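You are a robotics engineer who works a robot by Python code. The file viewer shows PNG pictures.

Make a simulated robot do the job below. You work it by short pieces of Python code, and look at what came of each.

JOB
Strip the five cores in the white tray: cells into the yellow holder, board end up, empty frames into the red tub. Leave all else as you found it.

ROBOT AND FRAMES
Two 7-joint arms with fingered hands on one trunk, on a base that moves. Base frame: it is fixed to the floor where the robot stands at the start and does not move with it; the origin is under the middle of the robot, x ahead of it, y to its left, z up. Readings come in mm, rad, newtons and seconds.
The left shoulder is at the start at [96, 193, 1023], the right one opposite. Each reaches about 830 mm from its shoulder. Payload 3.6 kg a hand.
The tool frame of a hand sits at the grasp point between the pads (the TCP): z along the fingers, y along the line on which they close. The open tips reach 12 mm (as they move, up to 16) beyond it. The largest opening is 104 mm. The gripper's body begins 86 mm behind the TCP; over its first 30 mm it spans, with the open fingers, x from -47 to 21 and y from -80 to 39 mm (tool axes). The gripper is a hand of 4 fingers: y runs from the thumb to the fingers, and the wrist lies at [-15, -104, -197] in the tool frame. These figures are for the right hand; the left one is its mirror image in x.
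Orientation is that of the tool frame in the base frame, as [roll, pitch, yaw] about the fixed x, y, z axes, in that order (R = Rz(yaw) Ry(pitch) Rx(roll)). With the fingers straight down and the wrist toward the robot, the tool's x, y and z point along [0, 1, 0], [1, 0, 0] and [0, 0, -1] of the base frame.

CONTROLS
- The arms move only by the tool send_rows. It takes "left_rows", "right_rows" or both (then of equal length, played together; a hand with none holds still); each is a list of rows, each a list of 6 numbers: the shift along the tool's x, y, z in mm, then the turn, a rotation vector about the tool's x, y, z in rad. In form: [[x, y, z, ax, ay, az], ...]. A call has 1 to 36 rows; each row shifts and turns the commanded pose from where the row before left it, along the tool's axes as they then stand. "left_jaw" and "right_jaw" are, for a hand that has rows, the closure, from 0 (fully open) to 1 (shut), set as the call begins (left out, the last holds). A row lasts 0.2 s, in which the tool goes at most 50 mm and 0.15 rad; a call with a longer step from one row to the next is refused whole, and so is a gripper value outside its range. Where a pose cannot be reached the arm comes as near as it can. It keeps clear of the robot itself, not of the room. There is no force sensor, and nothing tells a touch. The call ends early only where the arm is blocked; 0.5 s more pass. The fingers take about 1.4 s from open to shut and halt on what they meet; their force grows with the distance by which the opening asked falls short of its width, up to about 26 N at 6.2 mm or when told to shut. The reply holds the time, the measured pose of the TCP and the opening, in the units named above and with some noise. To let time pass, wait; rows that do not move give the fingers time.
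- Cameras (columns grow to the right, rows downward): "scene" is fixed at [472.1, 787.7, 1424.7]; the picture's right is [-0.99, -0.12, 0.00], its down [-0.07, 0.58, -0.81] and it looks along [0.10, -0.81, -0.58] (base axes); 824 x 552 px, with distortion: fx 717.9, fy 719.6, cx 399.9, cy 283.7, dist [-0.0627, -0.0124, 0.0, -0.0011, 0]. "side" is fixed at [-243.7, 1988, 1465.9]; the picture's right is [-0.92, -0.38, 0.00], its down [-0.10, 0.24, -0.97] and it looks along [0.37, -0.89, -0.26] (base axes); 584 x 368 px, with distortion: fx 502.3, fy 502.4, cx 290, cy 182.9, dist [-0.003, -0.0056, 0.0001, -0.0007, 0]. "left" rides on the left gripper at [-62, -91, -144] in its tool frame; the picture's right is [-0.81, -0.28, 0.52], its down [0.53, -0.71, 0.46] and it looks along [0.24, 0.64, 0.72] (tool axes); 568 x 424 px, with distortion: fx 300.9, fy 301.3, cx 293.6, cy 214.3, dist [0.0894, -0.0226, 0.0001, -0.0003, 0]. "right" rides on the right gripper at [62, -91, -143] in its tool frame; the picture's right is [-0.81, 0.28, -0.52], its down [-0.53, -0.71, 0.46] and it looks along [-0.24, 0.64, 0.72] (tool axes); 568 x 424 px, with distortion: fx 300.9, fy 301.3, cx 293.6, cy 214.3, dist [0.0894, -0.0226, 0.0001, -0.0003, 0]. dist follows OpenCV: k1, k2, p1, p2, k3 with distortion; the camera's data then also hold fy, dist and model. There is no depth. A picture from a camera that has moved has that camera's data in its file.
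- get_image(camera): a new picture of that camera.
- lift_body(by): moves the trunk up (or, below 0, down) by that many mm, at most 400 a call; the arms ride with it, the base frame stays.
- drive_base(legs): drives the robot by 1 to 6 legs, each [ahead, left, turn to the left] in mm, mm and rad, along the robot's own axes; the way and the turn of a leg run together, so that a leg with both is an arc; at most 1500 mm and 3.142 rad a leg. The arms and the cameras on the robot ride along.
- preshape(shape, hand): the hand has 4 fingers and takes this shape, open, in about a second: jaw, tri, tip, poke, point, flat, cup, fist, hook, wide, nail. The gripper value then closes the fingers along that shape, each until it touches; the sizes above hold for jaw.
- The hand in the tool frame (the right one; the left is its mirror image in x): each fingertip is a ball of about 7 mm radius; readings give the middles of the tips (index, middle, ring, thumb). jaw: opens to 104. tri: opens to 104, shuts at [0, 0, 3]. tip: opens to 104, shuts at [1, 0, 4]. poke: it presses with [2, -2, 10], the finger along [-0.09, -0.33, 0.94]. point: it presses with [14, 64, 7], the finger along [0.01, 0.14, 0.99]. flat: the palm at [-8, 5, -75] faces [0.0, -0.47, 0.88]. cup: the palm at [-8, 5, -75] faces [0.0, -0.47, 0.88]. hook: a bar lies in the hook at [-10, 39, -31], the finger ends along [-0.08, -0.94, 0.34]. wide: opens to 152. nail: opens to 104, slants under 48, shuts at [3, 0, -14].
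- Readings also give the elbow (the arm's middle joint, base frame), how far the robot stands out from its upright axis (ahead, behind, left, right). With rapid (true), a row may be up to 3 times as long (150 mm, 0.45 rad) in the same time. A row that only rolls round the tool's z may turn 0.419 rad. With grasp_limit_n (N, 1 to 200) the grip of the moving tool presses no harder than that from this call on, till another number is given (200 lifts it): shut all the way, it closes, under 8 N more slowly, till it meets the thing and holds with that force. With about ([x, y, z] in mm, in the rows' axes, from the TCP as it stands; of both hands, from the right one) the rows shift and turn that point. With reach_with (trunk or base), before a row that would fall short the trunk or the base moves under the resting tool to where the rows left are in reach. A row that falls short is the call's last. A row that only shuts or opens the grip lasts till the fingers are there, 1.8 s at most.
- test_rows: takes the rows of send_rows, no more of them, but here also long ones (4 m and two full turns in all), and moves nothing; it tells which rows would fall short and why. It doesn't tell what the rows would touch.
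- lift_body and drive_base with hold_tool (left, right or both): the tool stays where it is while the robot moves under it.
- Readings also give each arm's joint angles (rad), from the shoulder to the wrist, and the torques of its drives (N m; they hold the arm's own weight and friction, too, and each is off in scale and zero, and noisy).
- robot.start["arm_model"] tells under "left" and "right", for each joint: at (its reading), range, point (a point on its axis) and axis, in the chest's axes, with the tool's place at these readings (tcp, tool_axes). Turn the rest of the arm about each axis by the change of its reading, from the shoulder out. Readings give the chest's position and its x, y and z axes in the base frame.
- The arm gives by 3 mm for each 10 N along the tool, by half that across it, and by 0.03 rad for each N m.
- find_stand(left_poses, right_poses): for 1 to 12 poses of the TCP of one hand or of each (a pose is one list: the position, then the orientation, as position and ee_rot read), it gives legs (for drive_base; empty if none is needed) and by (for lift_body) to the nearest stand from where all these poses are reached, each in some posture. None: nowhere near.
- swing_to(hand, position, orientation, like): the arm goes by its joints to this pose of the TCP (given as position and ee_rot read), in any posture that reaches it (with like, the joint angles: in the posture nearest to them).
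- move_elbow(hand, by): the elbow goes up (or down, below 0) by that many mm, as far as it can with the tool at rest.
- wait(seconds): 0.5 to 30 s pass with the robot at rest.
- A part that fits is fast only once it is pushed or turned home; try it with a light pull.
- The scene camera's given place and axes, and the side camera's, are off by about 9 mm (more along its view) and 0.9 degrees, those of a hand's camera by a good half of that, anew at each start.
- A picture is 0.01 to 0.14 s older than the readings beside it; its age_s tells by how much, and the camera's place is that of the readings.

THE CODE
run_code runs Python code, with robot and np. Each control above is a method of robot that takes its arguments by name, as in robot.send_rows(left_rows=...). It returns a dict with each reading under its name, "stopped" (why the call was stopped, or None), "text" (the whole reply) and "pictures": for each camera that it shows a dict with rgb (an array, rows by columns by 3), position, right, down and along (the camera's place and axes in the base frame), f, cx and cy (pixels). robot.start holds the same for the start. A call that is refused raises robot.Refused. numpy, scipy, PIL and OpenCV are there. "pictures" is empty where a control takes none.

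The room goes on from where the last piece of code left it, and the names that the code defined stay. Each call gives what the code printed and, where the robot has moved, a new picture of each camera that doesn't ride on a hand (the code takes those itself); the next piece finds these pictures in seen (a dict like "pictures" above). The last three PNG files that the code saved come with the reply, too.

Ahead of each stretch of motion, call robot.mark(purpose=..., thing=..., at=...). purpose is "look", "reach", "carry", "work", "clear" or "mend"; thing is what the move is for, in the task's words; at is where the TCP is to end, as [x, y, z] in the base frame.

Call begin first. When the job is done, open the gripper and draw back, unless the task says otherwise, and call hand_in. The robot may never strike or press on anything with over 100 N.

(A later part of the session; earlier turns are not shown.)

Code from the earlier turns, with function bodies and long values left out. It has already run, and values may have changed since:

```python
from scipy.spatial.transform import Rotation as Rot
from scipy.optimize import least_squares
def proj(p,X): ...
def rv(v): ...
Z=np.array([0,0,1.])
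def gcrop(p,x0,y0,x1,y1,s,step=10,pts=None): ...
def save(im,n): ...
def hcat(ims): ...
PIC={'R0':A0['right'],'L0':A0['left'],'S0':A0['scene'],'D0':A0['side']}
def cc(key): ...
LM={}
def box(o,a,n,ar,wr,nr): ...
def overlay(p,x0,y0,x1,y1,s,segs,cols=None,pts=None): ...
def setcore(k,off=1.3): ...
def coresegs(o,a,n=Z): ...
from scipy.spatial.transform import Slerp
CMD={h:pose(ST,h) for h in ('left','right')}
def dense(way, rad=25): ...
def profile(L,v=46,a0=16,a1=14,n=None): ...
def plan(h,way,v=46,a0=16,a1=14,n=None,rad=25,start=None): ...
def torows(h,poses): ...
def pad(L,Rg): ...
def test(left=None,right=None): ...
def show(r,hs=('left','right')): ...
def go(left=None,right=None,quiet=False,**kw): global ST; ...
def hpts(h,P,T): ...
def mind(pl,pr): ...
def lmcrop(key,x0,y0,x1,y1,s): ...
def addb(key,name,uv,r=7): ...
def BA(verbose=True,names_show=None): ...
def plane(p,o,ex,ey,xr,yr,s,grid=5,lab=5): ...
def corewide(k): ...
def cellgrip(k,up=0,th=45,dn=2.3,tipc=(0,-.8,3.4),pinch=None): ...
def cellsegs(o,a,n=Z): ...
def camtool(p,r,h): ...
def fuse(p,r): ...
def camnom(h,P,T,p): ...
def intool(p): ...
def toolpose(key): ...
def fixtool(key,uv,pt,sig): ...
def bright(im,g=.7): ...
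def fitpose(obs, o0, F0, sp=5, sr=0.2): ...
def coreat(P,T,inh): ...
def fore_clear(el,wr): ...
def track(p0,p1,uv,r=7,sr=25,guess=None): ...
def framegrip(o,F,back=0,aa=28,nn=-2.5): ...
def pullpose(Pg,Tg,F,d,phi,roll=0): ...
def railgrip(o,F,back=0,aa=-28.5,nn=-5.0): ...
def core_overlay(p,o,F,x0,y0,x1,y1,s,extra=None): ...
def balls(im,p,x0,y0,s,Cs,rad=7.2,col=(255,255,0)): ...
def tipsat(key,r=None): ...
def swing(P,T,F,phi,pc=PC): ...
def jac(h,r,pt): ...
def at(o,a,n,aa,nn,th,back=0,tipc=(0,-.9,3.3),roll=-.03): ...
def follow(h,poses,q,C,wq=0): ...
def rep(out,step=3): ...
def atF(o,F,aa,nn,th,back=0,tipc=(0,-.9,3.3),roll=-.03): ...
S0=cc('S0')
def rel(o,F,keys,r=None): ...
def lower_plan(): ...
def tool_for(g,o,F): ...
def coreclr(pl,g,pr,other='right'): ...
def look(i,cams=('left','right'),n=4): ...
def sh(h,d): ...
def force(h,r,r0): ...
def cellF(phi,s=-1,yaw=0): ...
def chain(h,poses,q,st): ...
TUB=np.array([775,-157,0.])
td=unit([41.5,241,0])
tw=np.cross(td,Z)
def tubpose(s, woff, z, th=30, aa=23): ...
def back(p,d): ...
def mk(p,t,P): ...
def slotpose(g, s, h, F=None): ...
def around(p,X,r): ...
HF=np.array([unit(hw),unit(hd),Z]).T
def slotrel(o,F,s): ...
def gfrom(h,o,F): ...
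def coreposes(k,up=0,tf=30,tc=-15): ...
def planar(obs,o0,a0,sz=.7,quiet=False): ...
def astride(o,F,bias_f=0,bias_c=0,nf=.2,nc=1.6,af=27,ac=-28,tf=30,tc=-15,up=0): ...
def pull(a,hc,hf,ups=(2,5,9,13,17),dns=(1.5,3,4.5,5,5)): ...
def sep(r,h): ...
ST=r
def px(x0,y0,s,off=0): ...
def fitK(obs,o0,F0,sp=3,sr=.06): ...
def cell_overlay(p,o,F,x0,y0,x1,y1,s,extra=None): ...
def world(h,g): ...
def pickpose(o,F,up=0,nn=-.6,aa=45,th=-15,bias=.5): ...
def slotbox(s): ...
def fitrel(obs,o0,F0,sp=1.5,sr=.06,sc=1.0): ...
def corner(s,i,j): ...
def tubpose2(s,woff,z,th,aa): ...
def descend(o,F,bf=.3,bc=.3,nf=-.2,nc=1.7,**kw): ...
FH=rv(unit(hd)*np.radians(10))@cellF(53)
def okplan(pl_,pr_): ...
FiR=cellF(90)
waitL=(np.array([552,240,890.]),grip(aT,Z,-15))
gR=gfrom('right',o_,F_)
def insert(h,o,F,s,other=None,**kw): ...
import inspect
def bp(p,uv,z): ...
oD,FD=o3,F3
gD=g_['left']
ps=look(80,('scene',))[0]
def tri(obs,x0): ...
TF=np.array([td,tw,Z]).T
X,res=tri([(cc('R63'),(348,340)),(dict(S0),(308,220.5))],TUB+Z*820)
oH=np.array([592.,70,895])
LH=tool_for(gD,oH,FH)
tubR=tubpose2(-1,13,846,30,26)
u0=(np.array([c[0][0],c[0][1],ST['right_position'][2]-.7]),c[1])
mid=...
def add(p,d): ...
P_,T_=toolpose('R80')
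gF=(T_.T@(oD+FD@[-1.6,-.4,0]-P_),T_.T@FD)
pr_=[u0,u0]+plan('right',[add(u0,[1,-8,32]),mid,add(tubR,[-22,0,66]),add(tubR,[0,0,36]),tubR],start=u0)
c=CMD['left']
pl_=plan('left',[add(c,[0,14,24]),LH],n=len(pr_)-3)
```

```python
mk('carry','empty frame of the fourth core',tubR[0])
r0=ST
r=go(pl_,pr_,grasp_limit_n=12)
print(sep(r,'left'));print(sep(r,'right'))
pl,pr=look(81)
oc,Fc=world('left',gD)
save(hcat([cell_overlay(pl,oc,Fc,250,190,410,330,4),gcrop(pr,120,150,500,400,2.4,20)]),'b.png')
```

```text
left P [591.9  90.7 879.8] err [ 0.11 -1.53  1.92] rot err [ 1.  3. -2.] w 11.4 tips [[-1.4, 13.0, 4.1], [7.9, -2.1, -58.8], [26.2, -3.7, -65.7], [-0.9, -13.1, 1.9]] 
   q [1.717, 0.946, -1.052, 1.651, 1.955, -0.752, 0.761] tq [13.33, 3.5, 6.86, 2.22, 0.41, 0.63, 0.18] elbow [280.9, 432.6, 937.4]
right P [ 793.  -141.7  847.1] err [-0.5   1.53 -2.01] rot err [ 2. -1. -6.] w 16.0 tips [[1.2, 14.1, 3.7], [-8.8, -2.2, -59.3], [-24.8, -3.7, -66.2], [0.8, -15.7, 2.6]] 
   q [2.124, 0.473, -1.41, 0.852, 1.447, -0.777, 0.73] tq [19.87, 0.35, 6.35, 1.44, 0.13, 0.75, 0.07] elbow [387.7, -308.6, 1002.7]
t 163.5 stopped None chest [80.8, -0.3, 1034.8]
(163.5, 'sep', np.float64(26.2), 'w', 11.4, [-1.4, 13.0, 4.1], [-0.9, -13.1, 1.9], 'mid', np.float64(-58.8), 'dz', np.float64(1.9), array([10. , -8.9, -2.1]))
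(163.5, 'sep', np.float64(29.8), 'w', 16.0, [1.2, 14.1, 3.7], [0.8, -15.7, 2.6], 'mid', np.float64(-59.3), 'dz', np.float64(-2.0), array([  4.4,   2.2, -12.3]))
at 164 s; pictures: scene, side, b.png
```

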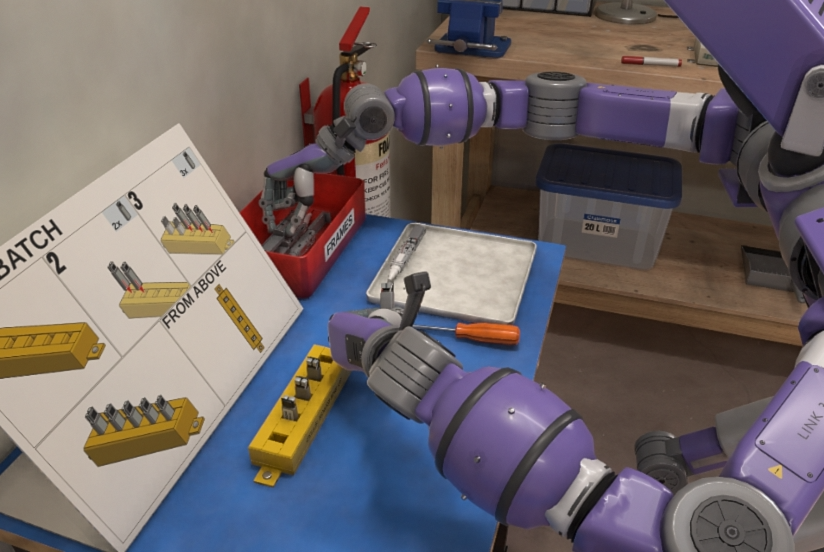

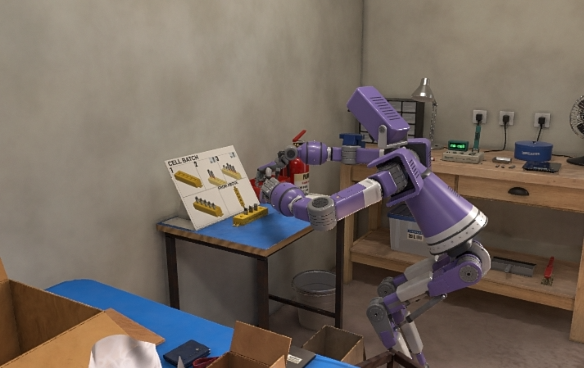

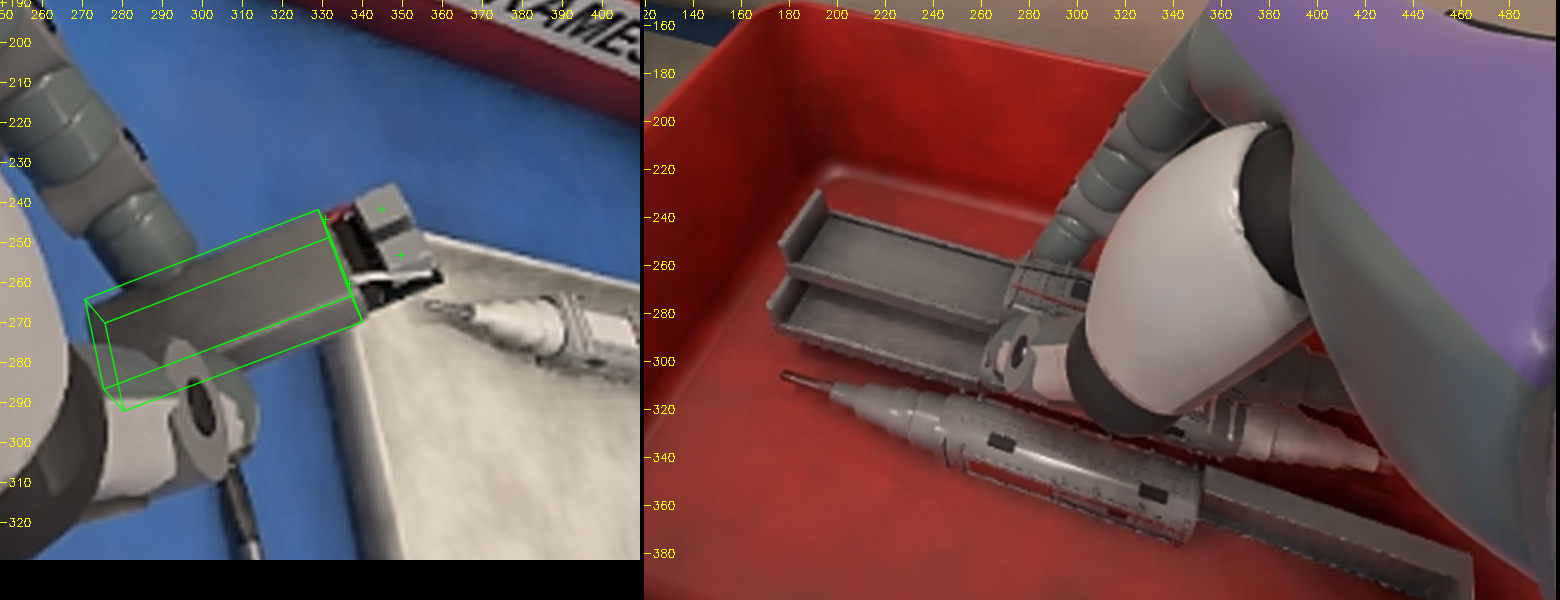

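```python
c=CMD['right'];up=add(c,[-2,0,46])
mk('clear','empty frame of the fourth core',up[0])
r=go(None,[c]*3+[add(c,[0,0,8]),add(c,[-1,0,26]),up],right_jaw=.72)
pr=look(82,('right',))[0];ps=look(82,('scene',))[0]
save(hcat([gcrop(pr,120,150,500,400,2.4,20),gcrop(ps,230,160,380,310,4)]),'b.png')
fl=px(250,190,4)
obs=[('L81','cf',fl(379,207)),('L81','cn',fl(402,250)),('L81','white',fl(353,277)),('L81','red',fl(334,215))]
oh,Fh,g_=fitrel(obs,oc,Fc,sp=1.2,sr=.04);gD2=g_['left']
Rh=atF(oh,Fh,-6,.4,113,tipc=(0,-1.5,3.6))
c=CMD['right']
pr_=plan('right',[(np.array([735,-100,925.]),Slerp([0,1],Rot.from_matrix([c[1],Rh[1]]))(.3).as_matrix()),back(Rh,80),back(Rh,28)])
print(len(pr_),okplan(None,pr_),mind(None,pr_));print(np.array([p[0] for p in pr_]).round())
```

```text
right P [ 791.4 -142.7  893.8] err [-0.1   0.53 -1.31] rot err [ 2. -1.  3.] w 28.2 tips [[0.1, 22.0, 3.7], [-8.5, -3.9, -48.3], [-25.0, -7.2, -54.8], [-0.2, -22.8, 2.5]] 
   q [2.203, 0.476, -1.415, 0.853, 1.487, -0.85, 0.721] tq [19.9, -0.03, 6.06, 1.47, 0.06, 0.77, 0.09] elbow [386.9, -310.0, 1026.8]
t 166.0 stopped None chest [79.4, 0.7, 1035.9]
res [ 1.2 -0.4  0.3  0.1 -0.2  0.2 -1.3  0.2] shifts [-0.3  0.6  0.1] moved [ 0.4  0.6 -0.6] [-1.2 -0.1  0.2]
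left tips in thing [[-26.0, 10.8, 4.8], [-25.5, -15.3, 6.4]] true-cmd [-0.5  0.7  0.6]
[('right', np.float64(0.0), np.float64(0.5), 186)]
9 True [254. 233. 200. 162. 125.  93.  65.  38.  24.]
[[ 780. -135.  901.]
 [ 757. -117.  913.]
 [ 723.  -92.  925.]
 [ 686.  -67.  927.]
 [ 650.  -42.  929.]
 [ 613.  -17.  931.]
 [ 587.   11.  926.]
 [ 589.   34.  913.]
 [ 591.   46.  906.]]
at 166 s; pictures: scene, side, b.png
```

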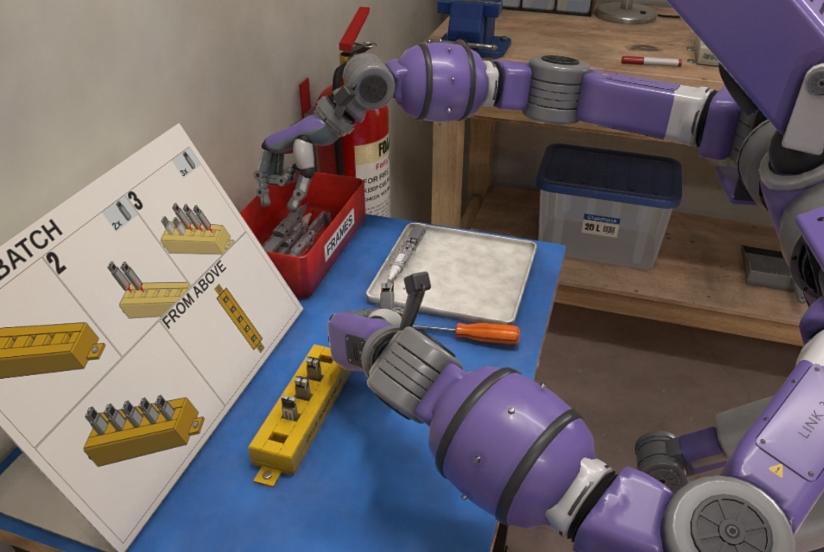

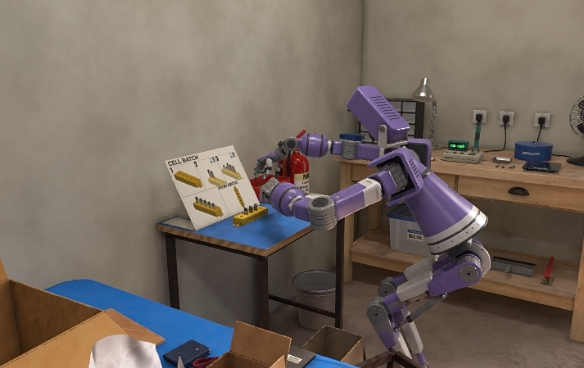

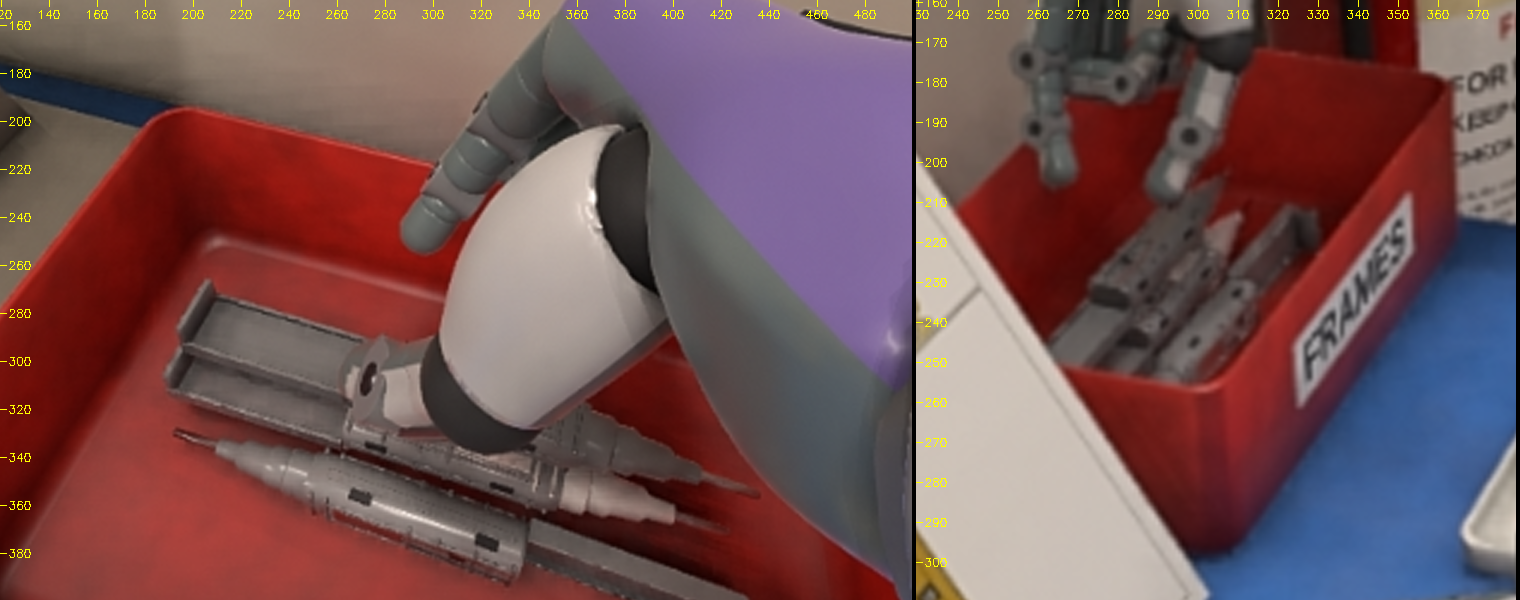

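```python
mk('reach','cell of the fourth core',Rh[0])
r=go(None,pr_)
pl,pr,ps=look(83,('left','right','scene'))
b=around(pr,oh+Fh[:,0]*-8,62);b2=around(ps,oh+Fh[:,0]*-8,28);print(b,b2)
save(hcat([gcrop(pl,260,210,380,310,6),gcrop(pr,*b,6)]),'a.png')
save(hcat([cell_overlay(pl,oh,Fh,260,210,380,310,4),cell_overlay(pr,oh,Fh,*b,4),cell_overlay(ps,oh,Fh,*b2,9)]),'b.png')
save(gcrop(ps,*b2,12),'c.png')
```

```text
right P [589.5  46.7 904.6] err [-1.16  1.02 -1.29] rot err [-1. -3. -2.] w 28.2 tips [[0.1, 22.0, 3.7], [-8.5, -3.9, -48.3], [-25.0, -7.2, -54.8], [-0.2, -22.8, 2.5]] 
   q [2.028, 0.702, -1.388, 1.979, 0.803, -0.833, 2.164] tq [14.33, 0.24, 8.6, 1.44, -0.53, 0.51, 0.05] elbow [349.6, -369.9, 981.7]
t 168.2 stopped None chest [79.4, 0.5, 1033.4]
(206, 223, 330, 347) (359, 270, 415, 326)
at 168 s; pictures: scene, side, a.png, b.png, c.png
```

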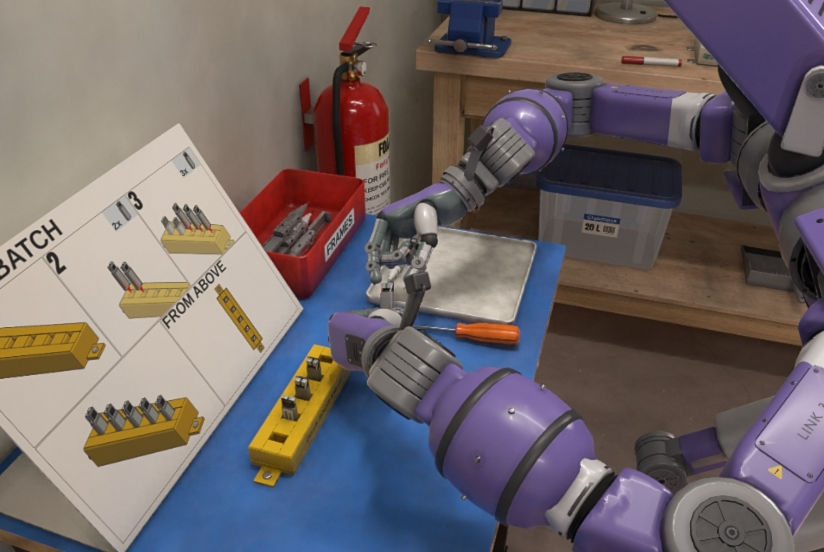

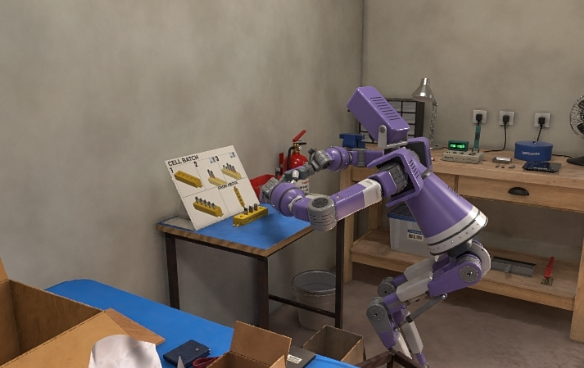

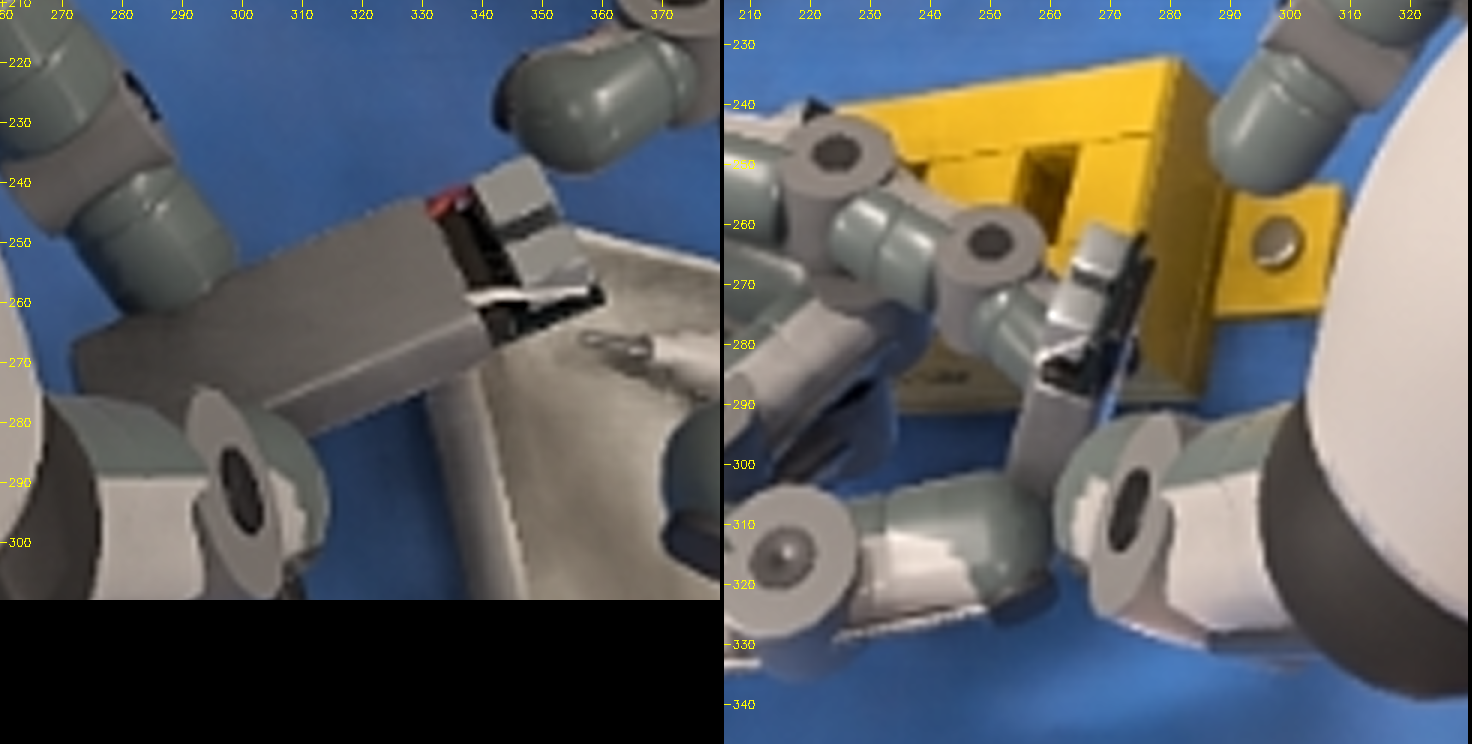

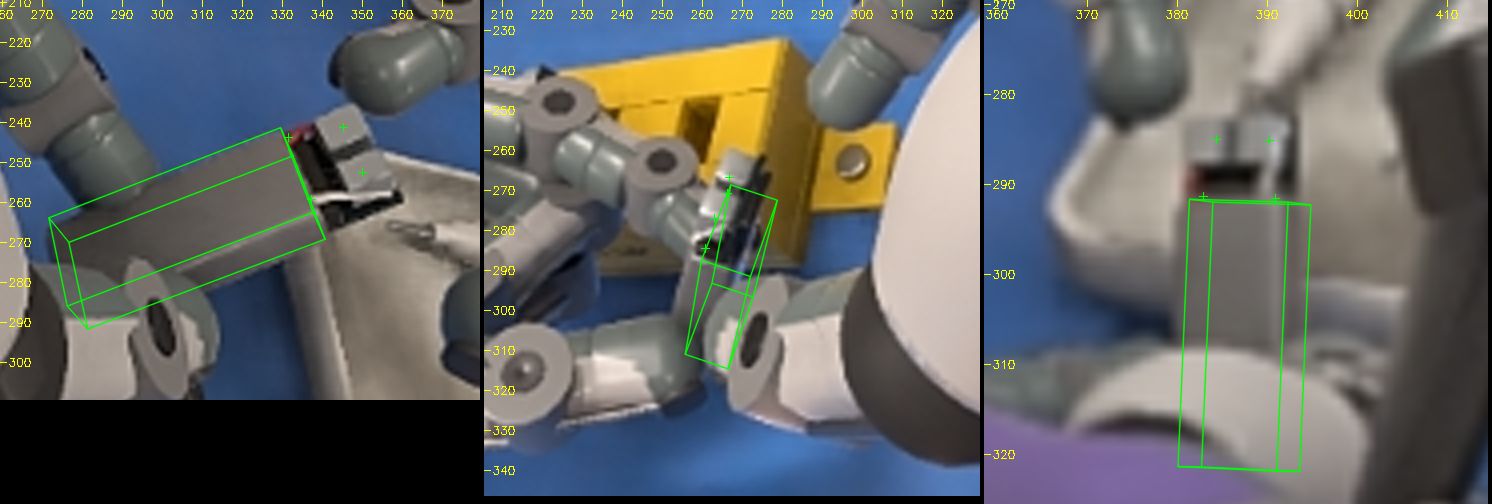

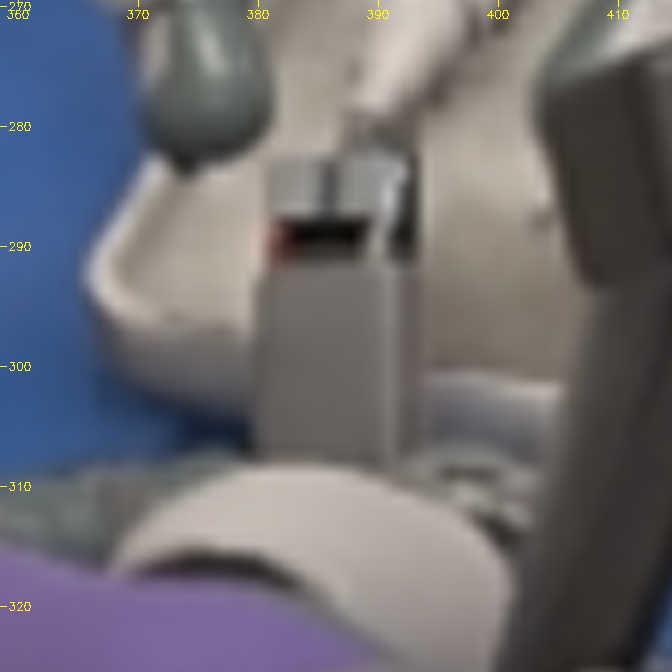

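```python
fl=px(260,210,6);fr=px(206,223,6,724);fs=px(359,270,12)
obs=[('L83','cf',fl(513,188)),('L83','cn',fl(547,253)),('L83','white',fl(470,296)),('L83','red',fl(433,210)),
('R83','cf',fr(1095,248)),('R83','cn',fr(1070,303)),('R83','white',fr(1043,361)),
('S83','cf',fs(297,188)),('S83','cn',fs(358,188)),('S83','white',fs(378,258)),('S83','red',fs(279,258))]
oh,Fh,g_=fitrel(obs,oh,Fh,sp=1.5,sr=.04)
Rh=atF(oh,Fh,-6,.4,113,tipc=(0,-1.5,3.6))
print(Rh[0],(Rh[0]-CMD['right'][0])@Rh[1])
print(mind(None,[back(Rh,18),back(Rh,6),Rh]))
print('C ref', gR[0].round(1),gR[1].round(2))
```

```text
res [ 0.1  0.2 -0.1 -0.   0.3  0.  -0.3 -0.3 -0.4  0.3 -0.6  0.7  1.  -0.9 -0.1 -0.2  0.6 -0.4 -0.2  0.1  0.2  0.3] shifts [ 1.1  0.3  0.2 -0.3 -0.  -0.6 -0.1 -0.   0. ] moved [0.1 0.7 0.6] [-2.7  1.8  3.4]
left tips in thing [[-25.2, 12.8, 4.2], [-26.4, -13.4, 4.6]] true-cmd [0.9 0.5 0.6]
right tips in thing [[19.4, 19.4, -10.2], [16.4, -25.2, -12.5]] true-cmd [-2.   1.6 -1.8]
[594.06  70.18 892.11] [-0.23  1.53 28.27]
[14.  2. -4.]
C ref [ 2.5 -0.8 -1.3] [[ 0.33  0.03  0.94]
 [ 0.07  1.   -0.06]
 [-0.94  0.08  0.33]]
at 168 s; pictures: none, as the robot has not moved
```

```python
Rh=atF(oh,Fh,-5.3,.4,113,tipc=(0,-1.2,3.6))
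Rc=add(Rh,[.6,-.5,.5])
r=go(None,[back(Rc,19),back(Rc,7),Rc])
pl,pr,ps=look(84,('left','right','scene'))
b=around(pr,oh+Fh[:,0]*-8,62);print(b)
save(hcat([gcrop(pl,260,200,380,320,6),gcrop(pr,*b,6)]),'a.png')
save(gcrop(ps,*b2,12),'c.png')
print(((tipsat('R84')[[0,3]]-oh)@Fh).round(1))
```

```text
right P [594.9  69.4 891.7] err [ 0.47  0.11 -1.51] rot err [-1. -1. -1.] w 28.2 tips [[0.1, 22.0, 3.7], [-8.5, -3.9, -48.3], [-25.0, -7.2, -54.8], [-0.2, -22.8, 2.5]] 
   q [2.009, 0.628, -1.401, 1.908, 0.815, -0.813, 2.21] tq [14.78, -0.41, 8.52, 1.46, -0.49, 0.64, 0.04] elbow [357.6, -354.3, 971.7]
t 169.2 stopped None chest [79.3, 0.4, 1033.8]
(224, 216, 348, 340)
[[ -4.5  24.7  -0.4]
 [ -4.8 -20.2  -0.6]]
at 169 s; pictures: scene, side, a.png, c.png
```

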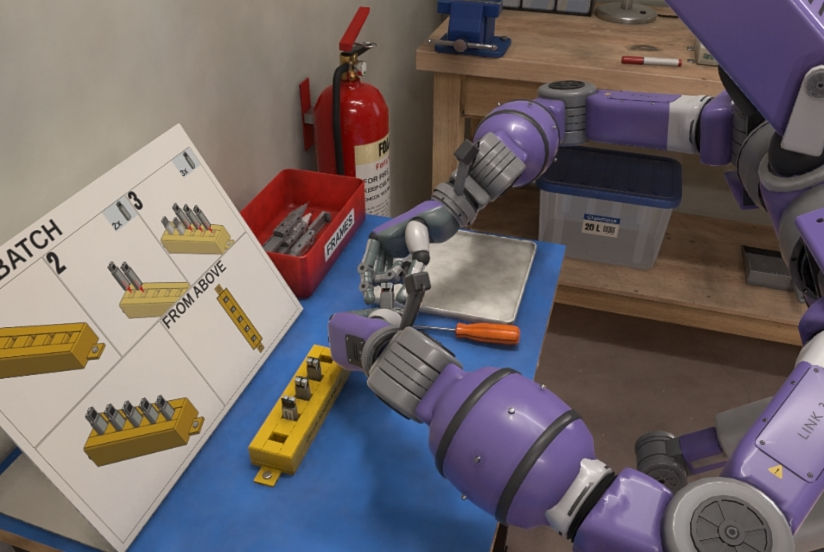

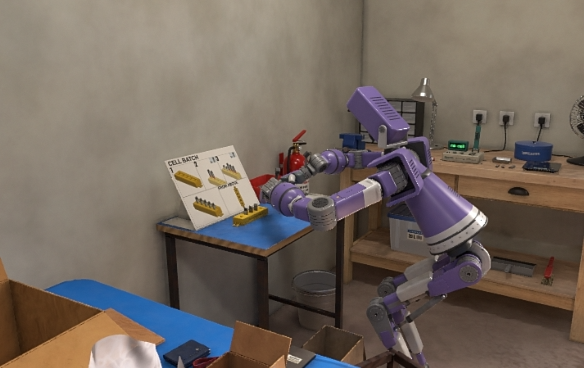

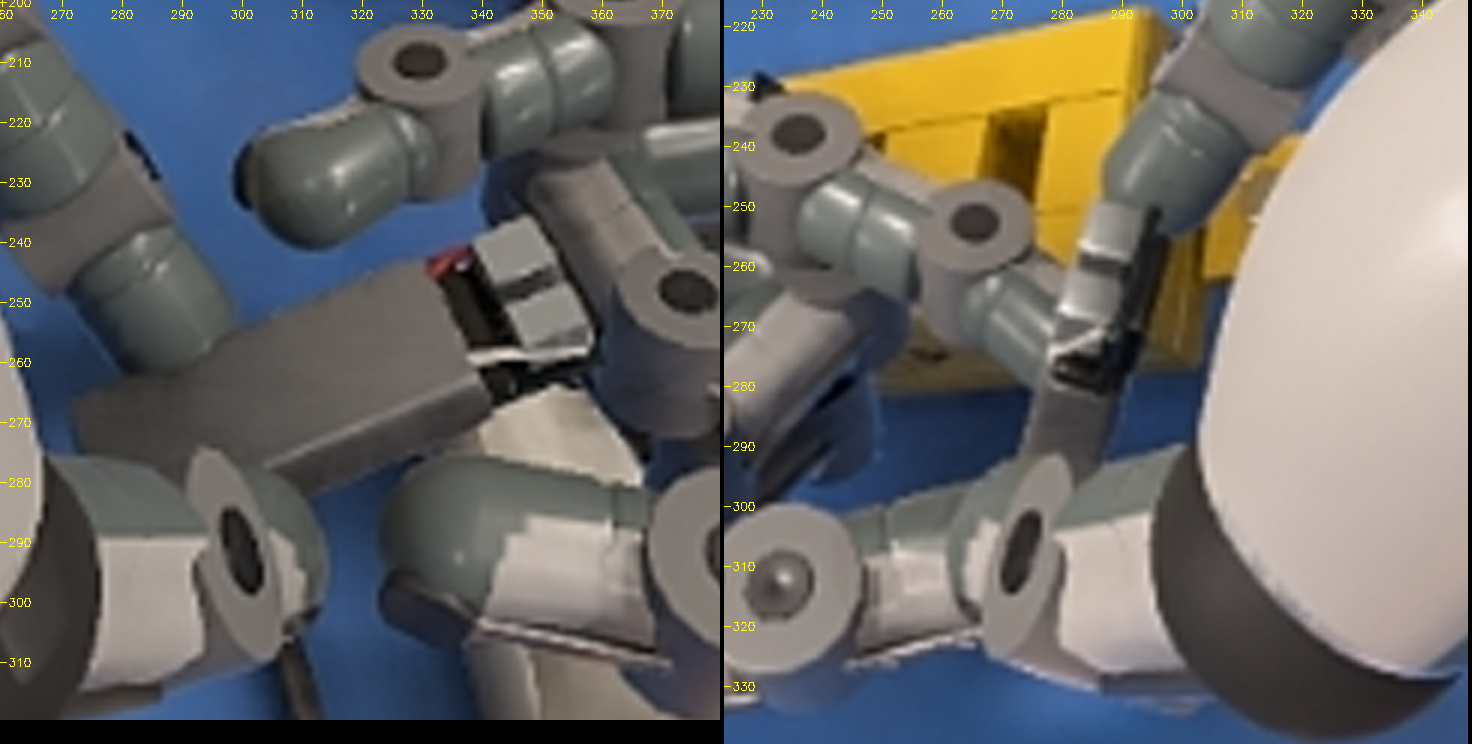

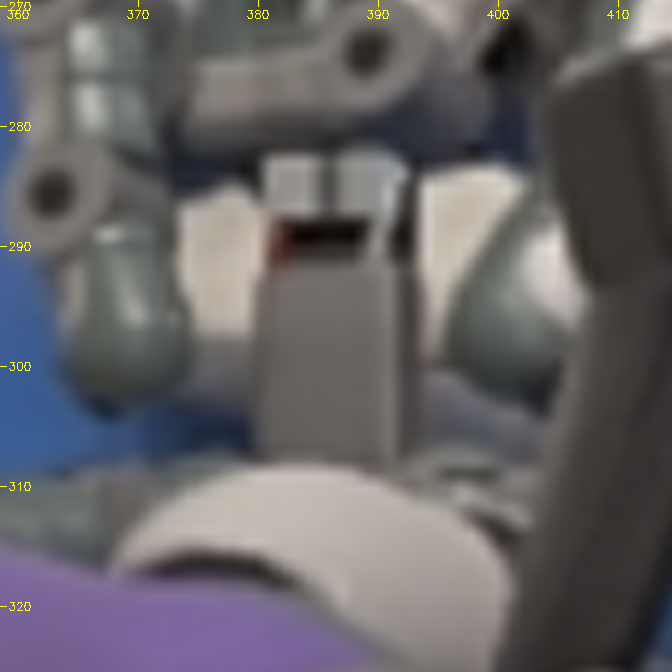

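```python
Rc2=add(CMD['right'],Fh@[-.4,-1.5,.7]);r0=ST
r=go(None,[Rc2]*3,right_jaw=1,grasp_limit_n=12)
print(sep(r,'left'));print(sep(r,'right'));print(force('left',r,r0).round(1),force('right',r,r0).round(1))
pl,pr,ps=look(85,('left','right','scene'))
save(hcat([gcrop(pl,260,200,380,320,6),gcrop(pr,*b,6)]),'a.png')
save(gcrop(ps,*b2,12),'c.png')
save(hcat([gcrop(cc('L72'),260,200,380,320,5),gcrop(cc('R72'),*b,5)]),'b.png')
```

```text
right P [593.3  72.  891.8] err [ 0.11  1.66 -1.92] rot err [-1. -1. -2.] w 11.2 tips [[1.2, 11.1, 4.5], [-8.5, -3.9, -48.3], [-24.7, -7.2, -55.8], [0.6, -17.5, 2.6]] 
   q [2.011, 0.628, -1.4, 1.913, 0.813, -0.82, 2.215] tq [14.9, -0.58, 8.34, 1.46, -0.45, 0.67, 0.05] elbow [360.9, -352.2, 969.9]
t 170.3 stopped None chest [79.3, 0.4, 1033.8]
(170.3, 'sep', np.float64(25.9), 'w', 11.8, [-1.6, 12.2, 3.7], [-0.1, -13.7, 3.3], 'mid', np.float64(-58.8), 'dz', np.float64(2.0), array([ 9.1, -8.5, -1. ]))
(170.3, 'sep', np.float64(28.7), 'w', 11.2, [1.2, 11.1, 4.5], [0.6, -17.5, 2.6], 'mid', np.float64(-48.3), 'dz', np.float64(-1.9), array([-0.6, -0. , -6.9]))
[ 0.7 -0.9  0.4] [-0.2 -0.4  0.1]
at 170 s; pictures: scene, side, a.png, c.png, b.png
```

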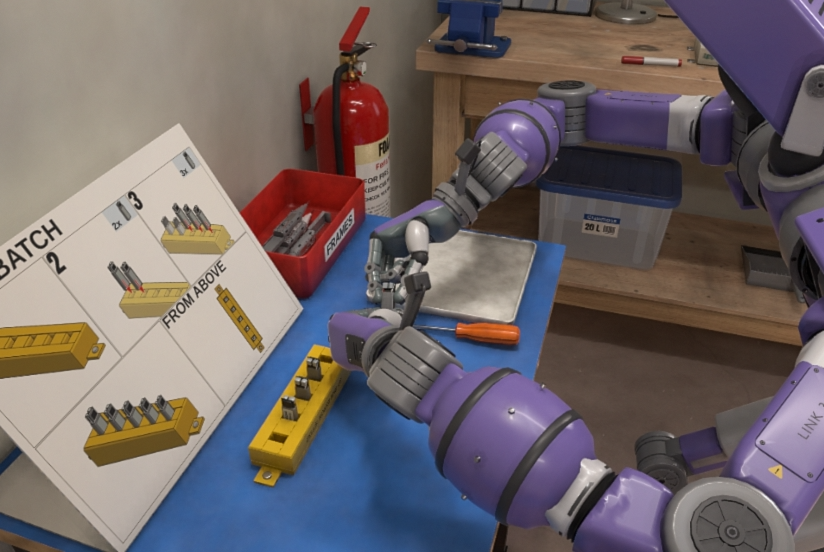

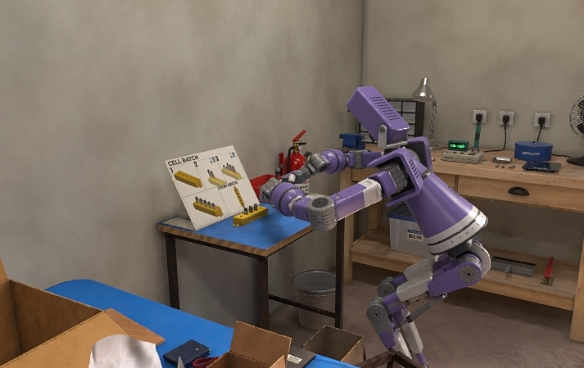

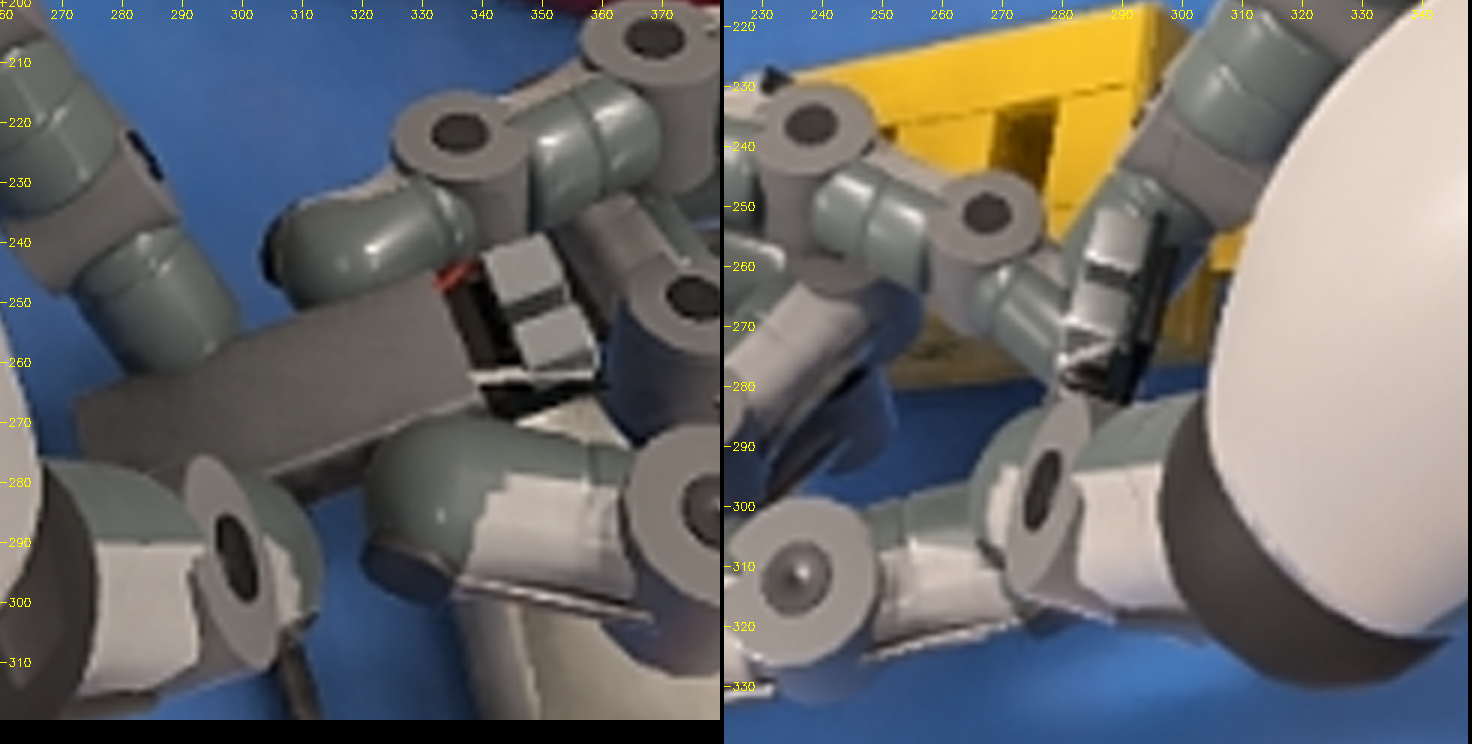

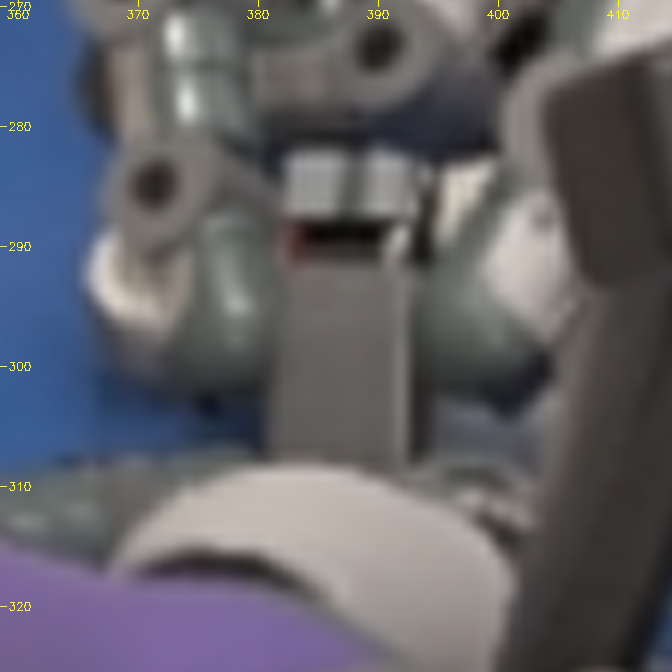

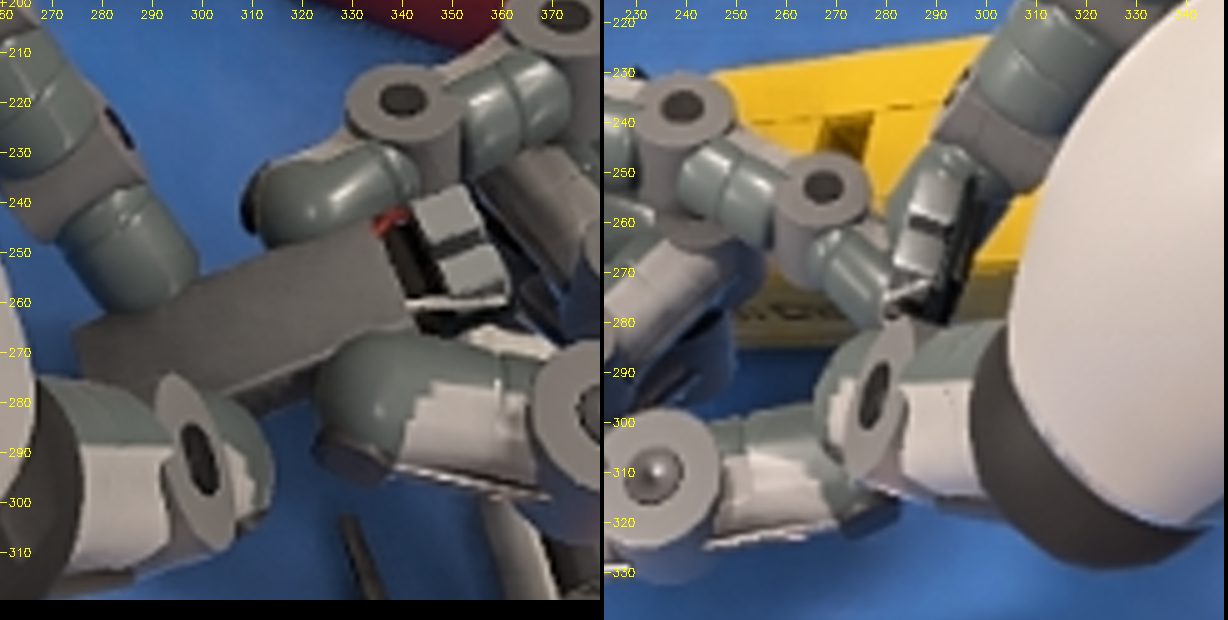

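```python
r=robot.wait(seconds=.5);ST=r
print(sep(r,'left'));print(sep(r,'right'));print(force('left',r,r0).round(1),force('right',r,r0).round(1))
pl,pr,ps=look(86,('left','right','scene'))
save(hcat([gcrop(pl,260,200,380,320,6),gcrop(pr,*b,6)]),'a.png')
save(gcrop(ps,*b2,12),'c.png')
print(PIC['L72']['rd']['right_fingertips'])
```

```text
(170.8, 'sep', np.float64(25.9), 'w', 11.8, [-1.6, 12.2, 3.7], [-0.1, -13.7, 3.3], 'mid', np.float64(-58.8), 'dz', np.float64(2.0), array([ 8.1, -8.3, -0.8]))
(170.8, 'sep', np.float64(25.3), 'w', 11.2, [0.1, 10.1, 3.8], [-0.2, -15.2, 2.9], 'mid', np.float64(-53.7), 'dz', np.float64(-2.2), array([-0.5,  0.4, -7.3]))
[-0.3 -0.6  0.6] [-0.  -0.1 -0.3]
[[1.0, 9.3, 3.8], [-9.2, -4.1, -53.4], [-24.7, -7.9, -61.6], [0.3, -15.5, 2.9]]
at 171 s; pictures: scene, side, a.png, c.png
```

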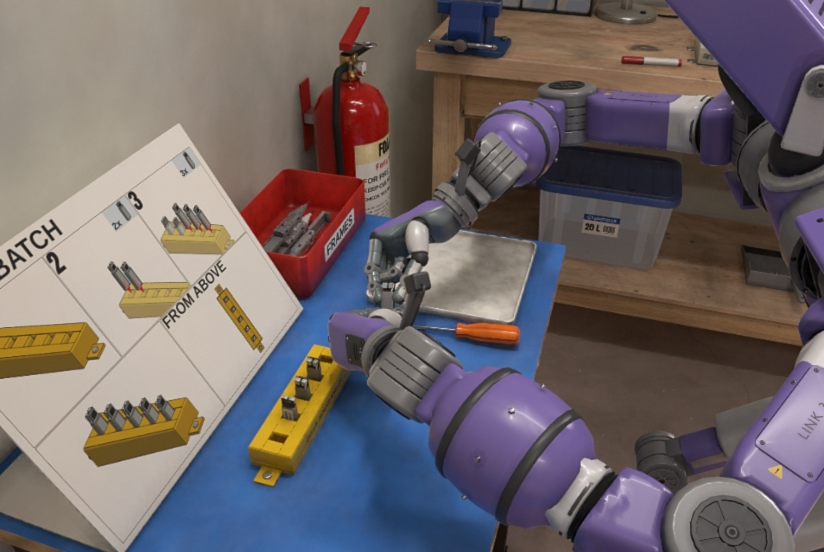

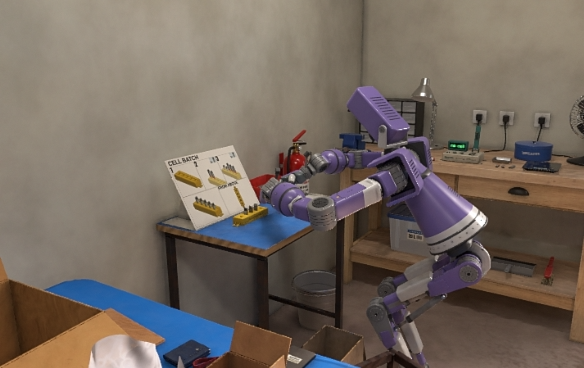

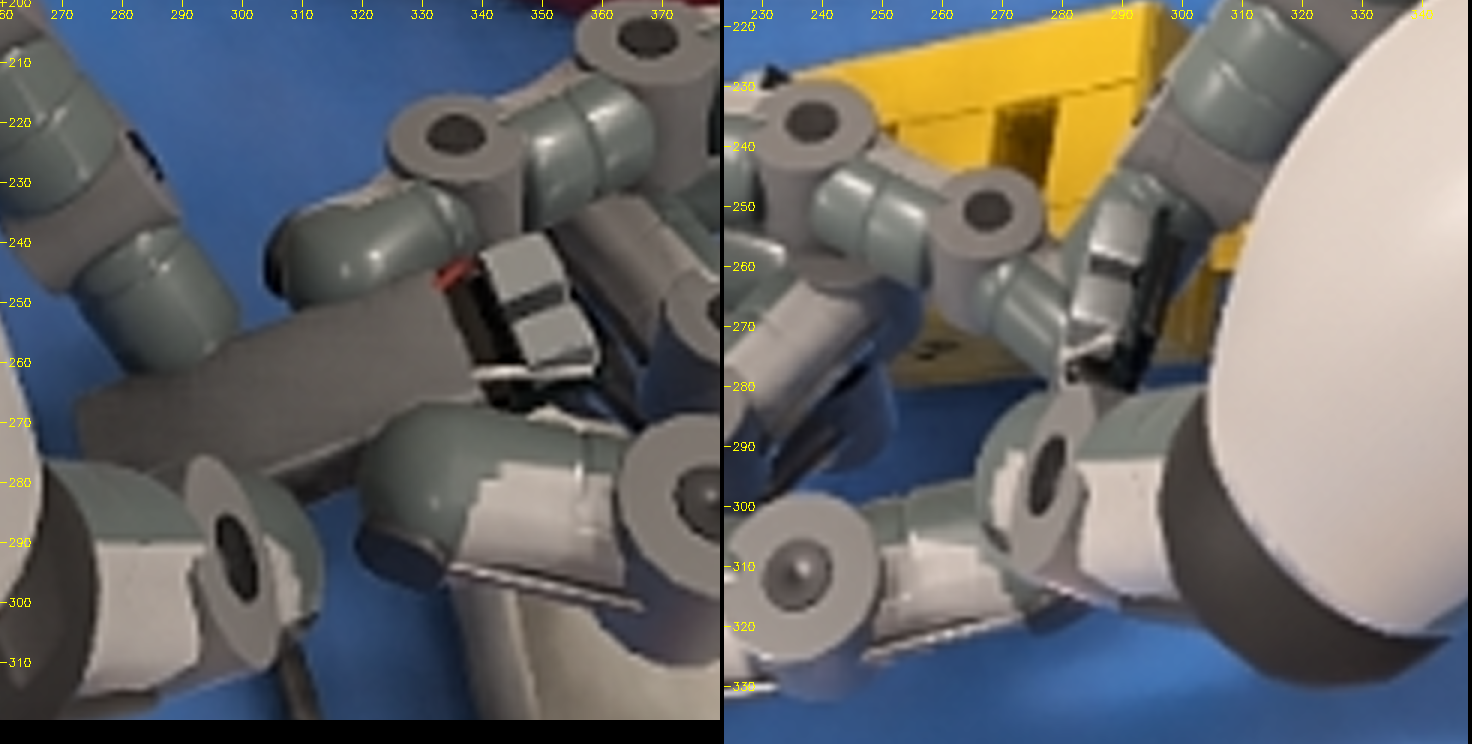

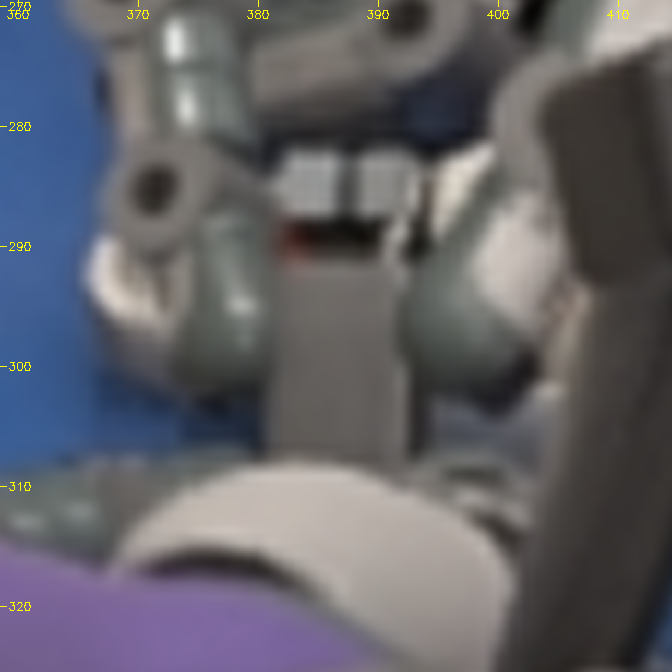

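```python
fl=px(260,200,6);fr=px(224,216,6,724);fs=px(359,270,12)
obs=[('L86','cf',fl(521,262)),('L86','cn',fl(556,335)),('L86','white',fl(476,374)),('L86','red',fl(440,283)),
('R86','cf',fr(1117,226)),('R86','cn',fr(1095,293)),('R86','white',fr(1063,355)),
('S86','cf',fs(310,182)),('S86','cn',fs(382,184)),('S86','white',fs(396,255)),('S86','red',fs(290,255))]
o_,F_,g_=fitrel(obs,oh,Fh,sp=1.5,sr=.05)
gRC=gR;gN=g_['right'];print(gN[0].round(1),gN[1].round(2));print(gRC[0].round(1),gRC[1].round(2))
print('rot C vs now',np.degrees(Rot.from_matrix(gN[1].T@gRC[1]).as_rotvec()).round(1))
print('foot',(gN[0]+gN[1]@[-37,0,.4]).round(1),(gRC[0]+gRC[1]@[-37,0,.4]).round(1))
print(FiR.round(2))
```

```text
res [ 0.   0.8 -0.2 -0.6  0.5 -0.3 -0.3 -0.1 -0.6  0.6 -0.4  0.6  1.  -1.1  0.2  0.  -0.  -0.4 -0.4  0.   0.4  0.2] shifts [ 1.4 -0.   0.3 -0.4  0.4 -0.6 -0.  -0.   0. ] moved [ 0.1 -1.3 -0.4] [ 0.8  3.6 -0.1]
left tips in thing [[-25.1, 13.5, 3.2], [-26.6, -12.4, 1.8]] true-cmd [1.1 0.1 0.8]
right tips in thing [[-7.4, 11.5, -0.0], [-7.4, -13.8, -0.0]] true-cmd [-0.7  0.8 -2.5]
[ 2.4 -1.2 -3.6] [[ 0.33  0.01  0.94]
 [ 0.03  1.   -0.02]
 [-0.94  0.04  0.33]]
[ 2.5 -0.8 -1.3] [[ 0.33  0.03  0.94]
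 [ 0.07  1.   -0.06]
 [-0.94  0.08  0.33]]
rot C vs now [1.9 0.  2.3]
foot [-9.4 -2.3 31.4] [-9.4 -3.4 33.6]
[[-0.    0.98  0.17]
 [-0.   -0.17  0.98]
 [ 1.    0.    0.  ]]
at 171 s; pictures: none, as the robot has not moved
```

```python
piv=gN[0]+gN[1]@[-7,0,0];Fq=gN[1]@rv([0,np.radians(4),0]);gP=(piv+Fq@[7,0,0],Fq)
print('foot shift in cell axes',((gP[0]+gP[1]@[-37,0,.4])-(gN[0]+gN[1]@[-37,0,.4]))@gN[1])
pre=slotpose(gP,'s0',8,FiR)
wL=add(waitL,LM['s0']-LM['s1'])
c=CMD['left']
pl_=[c]*3+plan('left',[back(c,45),wL])
c=CMD['right']
pr_=[c]*5+plan('right',[add(pre,[-20,-15,14]),pre])
print(len(pl_),len(pr_),okplan(pl_,pr_),mind(pl_,pr_))
for p in pr_[4:]:
    print(((p[0]+p[1]@(gP[0]+gP[1]@[-37,0,0])-LM['s0'])@HF).round())
print(np.array([p[0] for p in pl_]).round())
```

```text
foot shift in cell axes [0.1  0.   2.09]
[('left', np.float64(0.0), np.float64(0.52), 152), ('right', np.float64(0.0), np.float64(0.43), 173)]
13 14 True [-3. -3. -3.  7. 33. 42. 50. 59. 70. 76. 71. 53. 34. 28.]
[-67. -45.  44.]
[-64. -43.  43.]
[-59. -40.  39.]
[-51. -36.  35.]
[-44. -31.  31.]
[-36. -27.  28.]
[-28. -24.  25.]
[-20. -20.  23.]
[-8. -9. 15.]
[-0. -0.  8.]
[[592.  92. 878.]
 [592.  92. 878.]
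 [592.  92. 878.]
 [595. 106. 884.]
 [600. 133. 895.]
 [592. 145. 895.]
 [584. 155. 894.]
 [576. 166. 893.]
 [569. 177. 892.]
 [561. 187. 891.]
 [553. 197. 891.]
 [549. 203. 890.]
 [546. 206. 890.]]
at 171 s; pictures: none, as the robot has not moved
```

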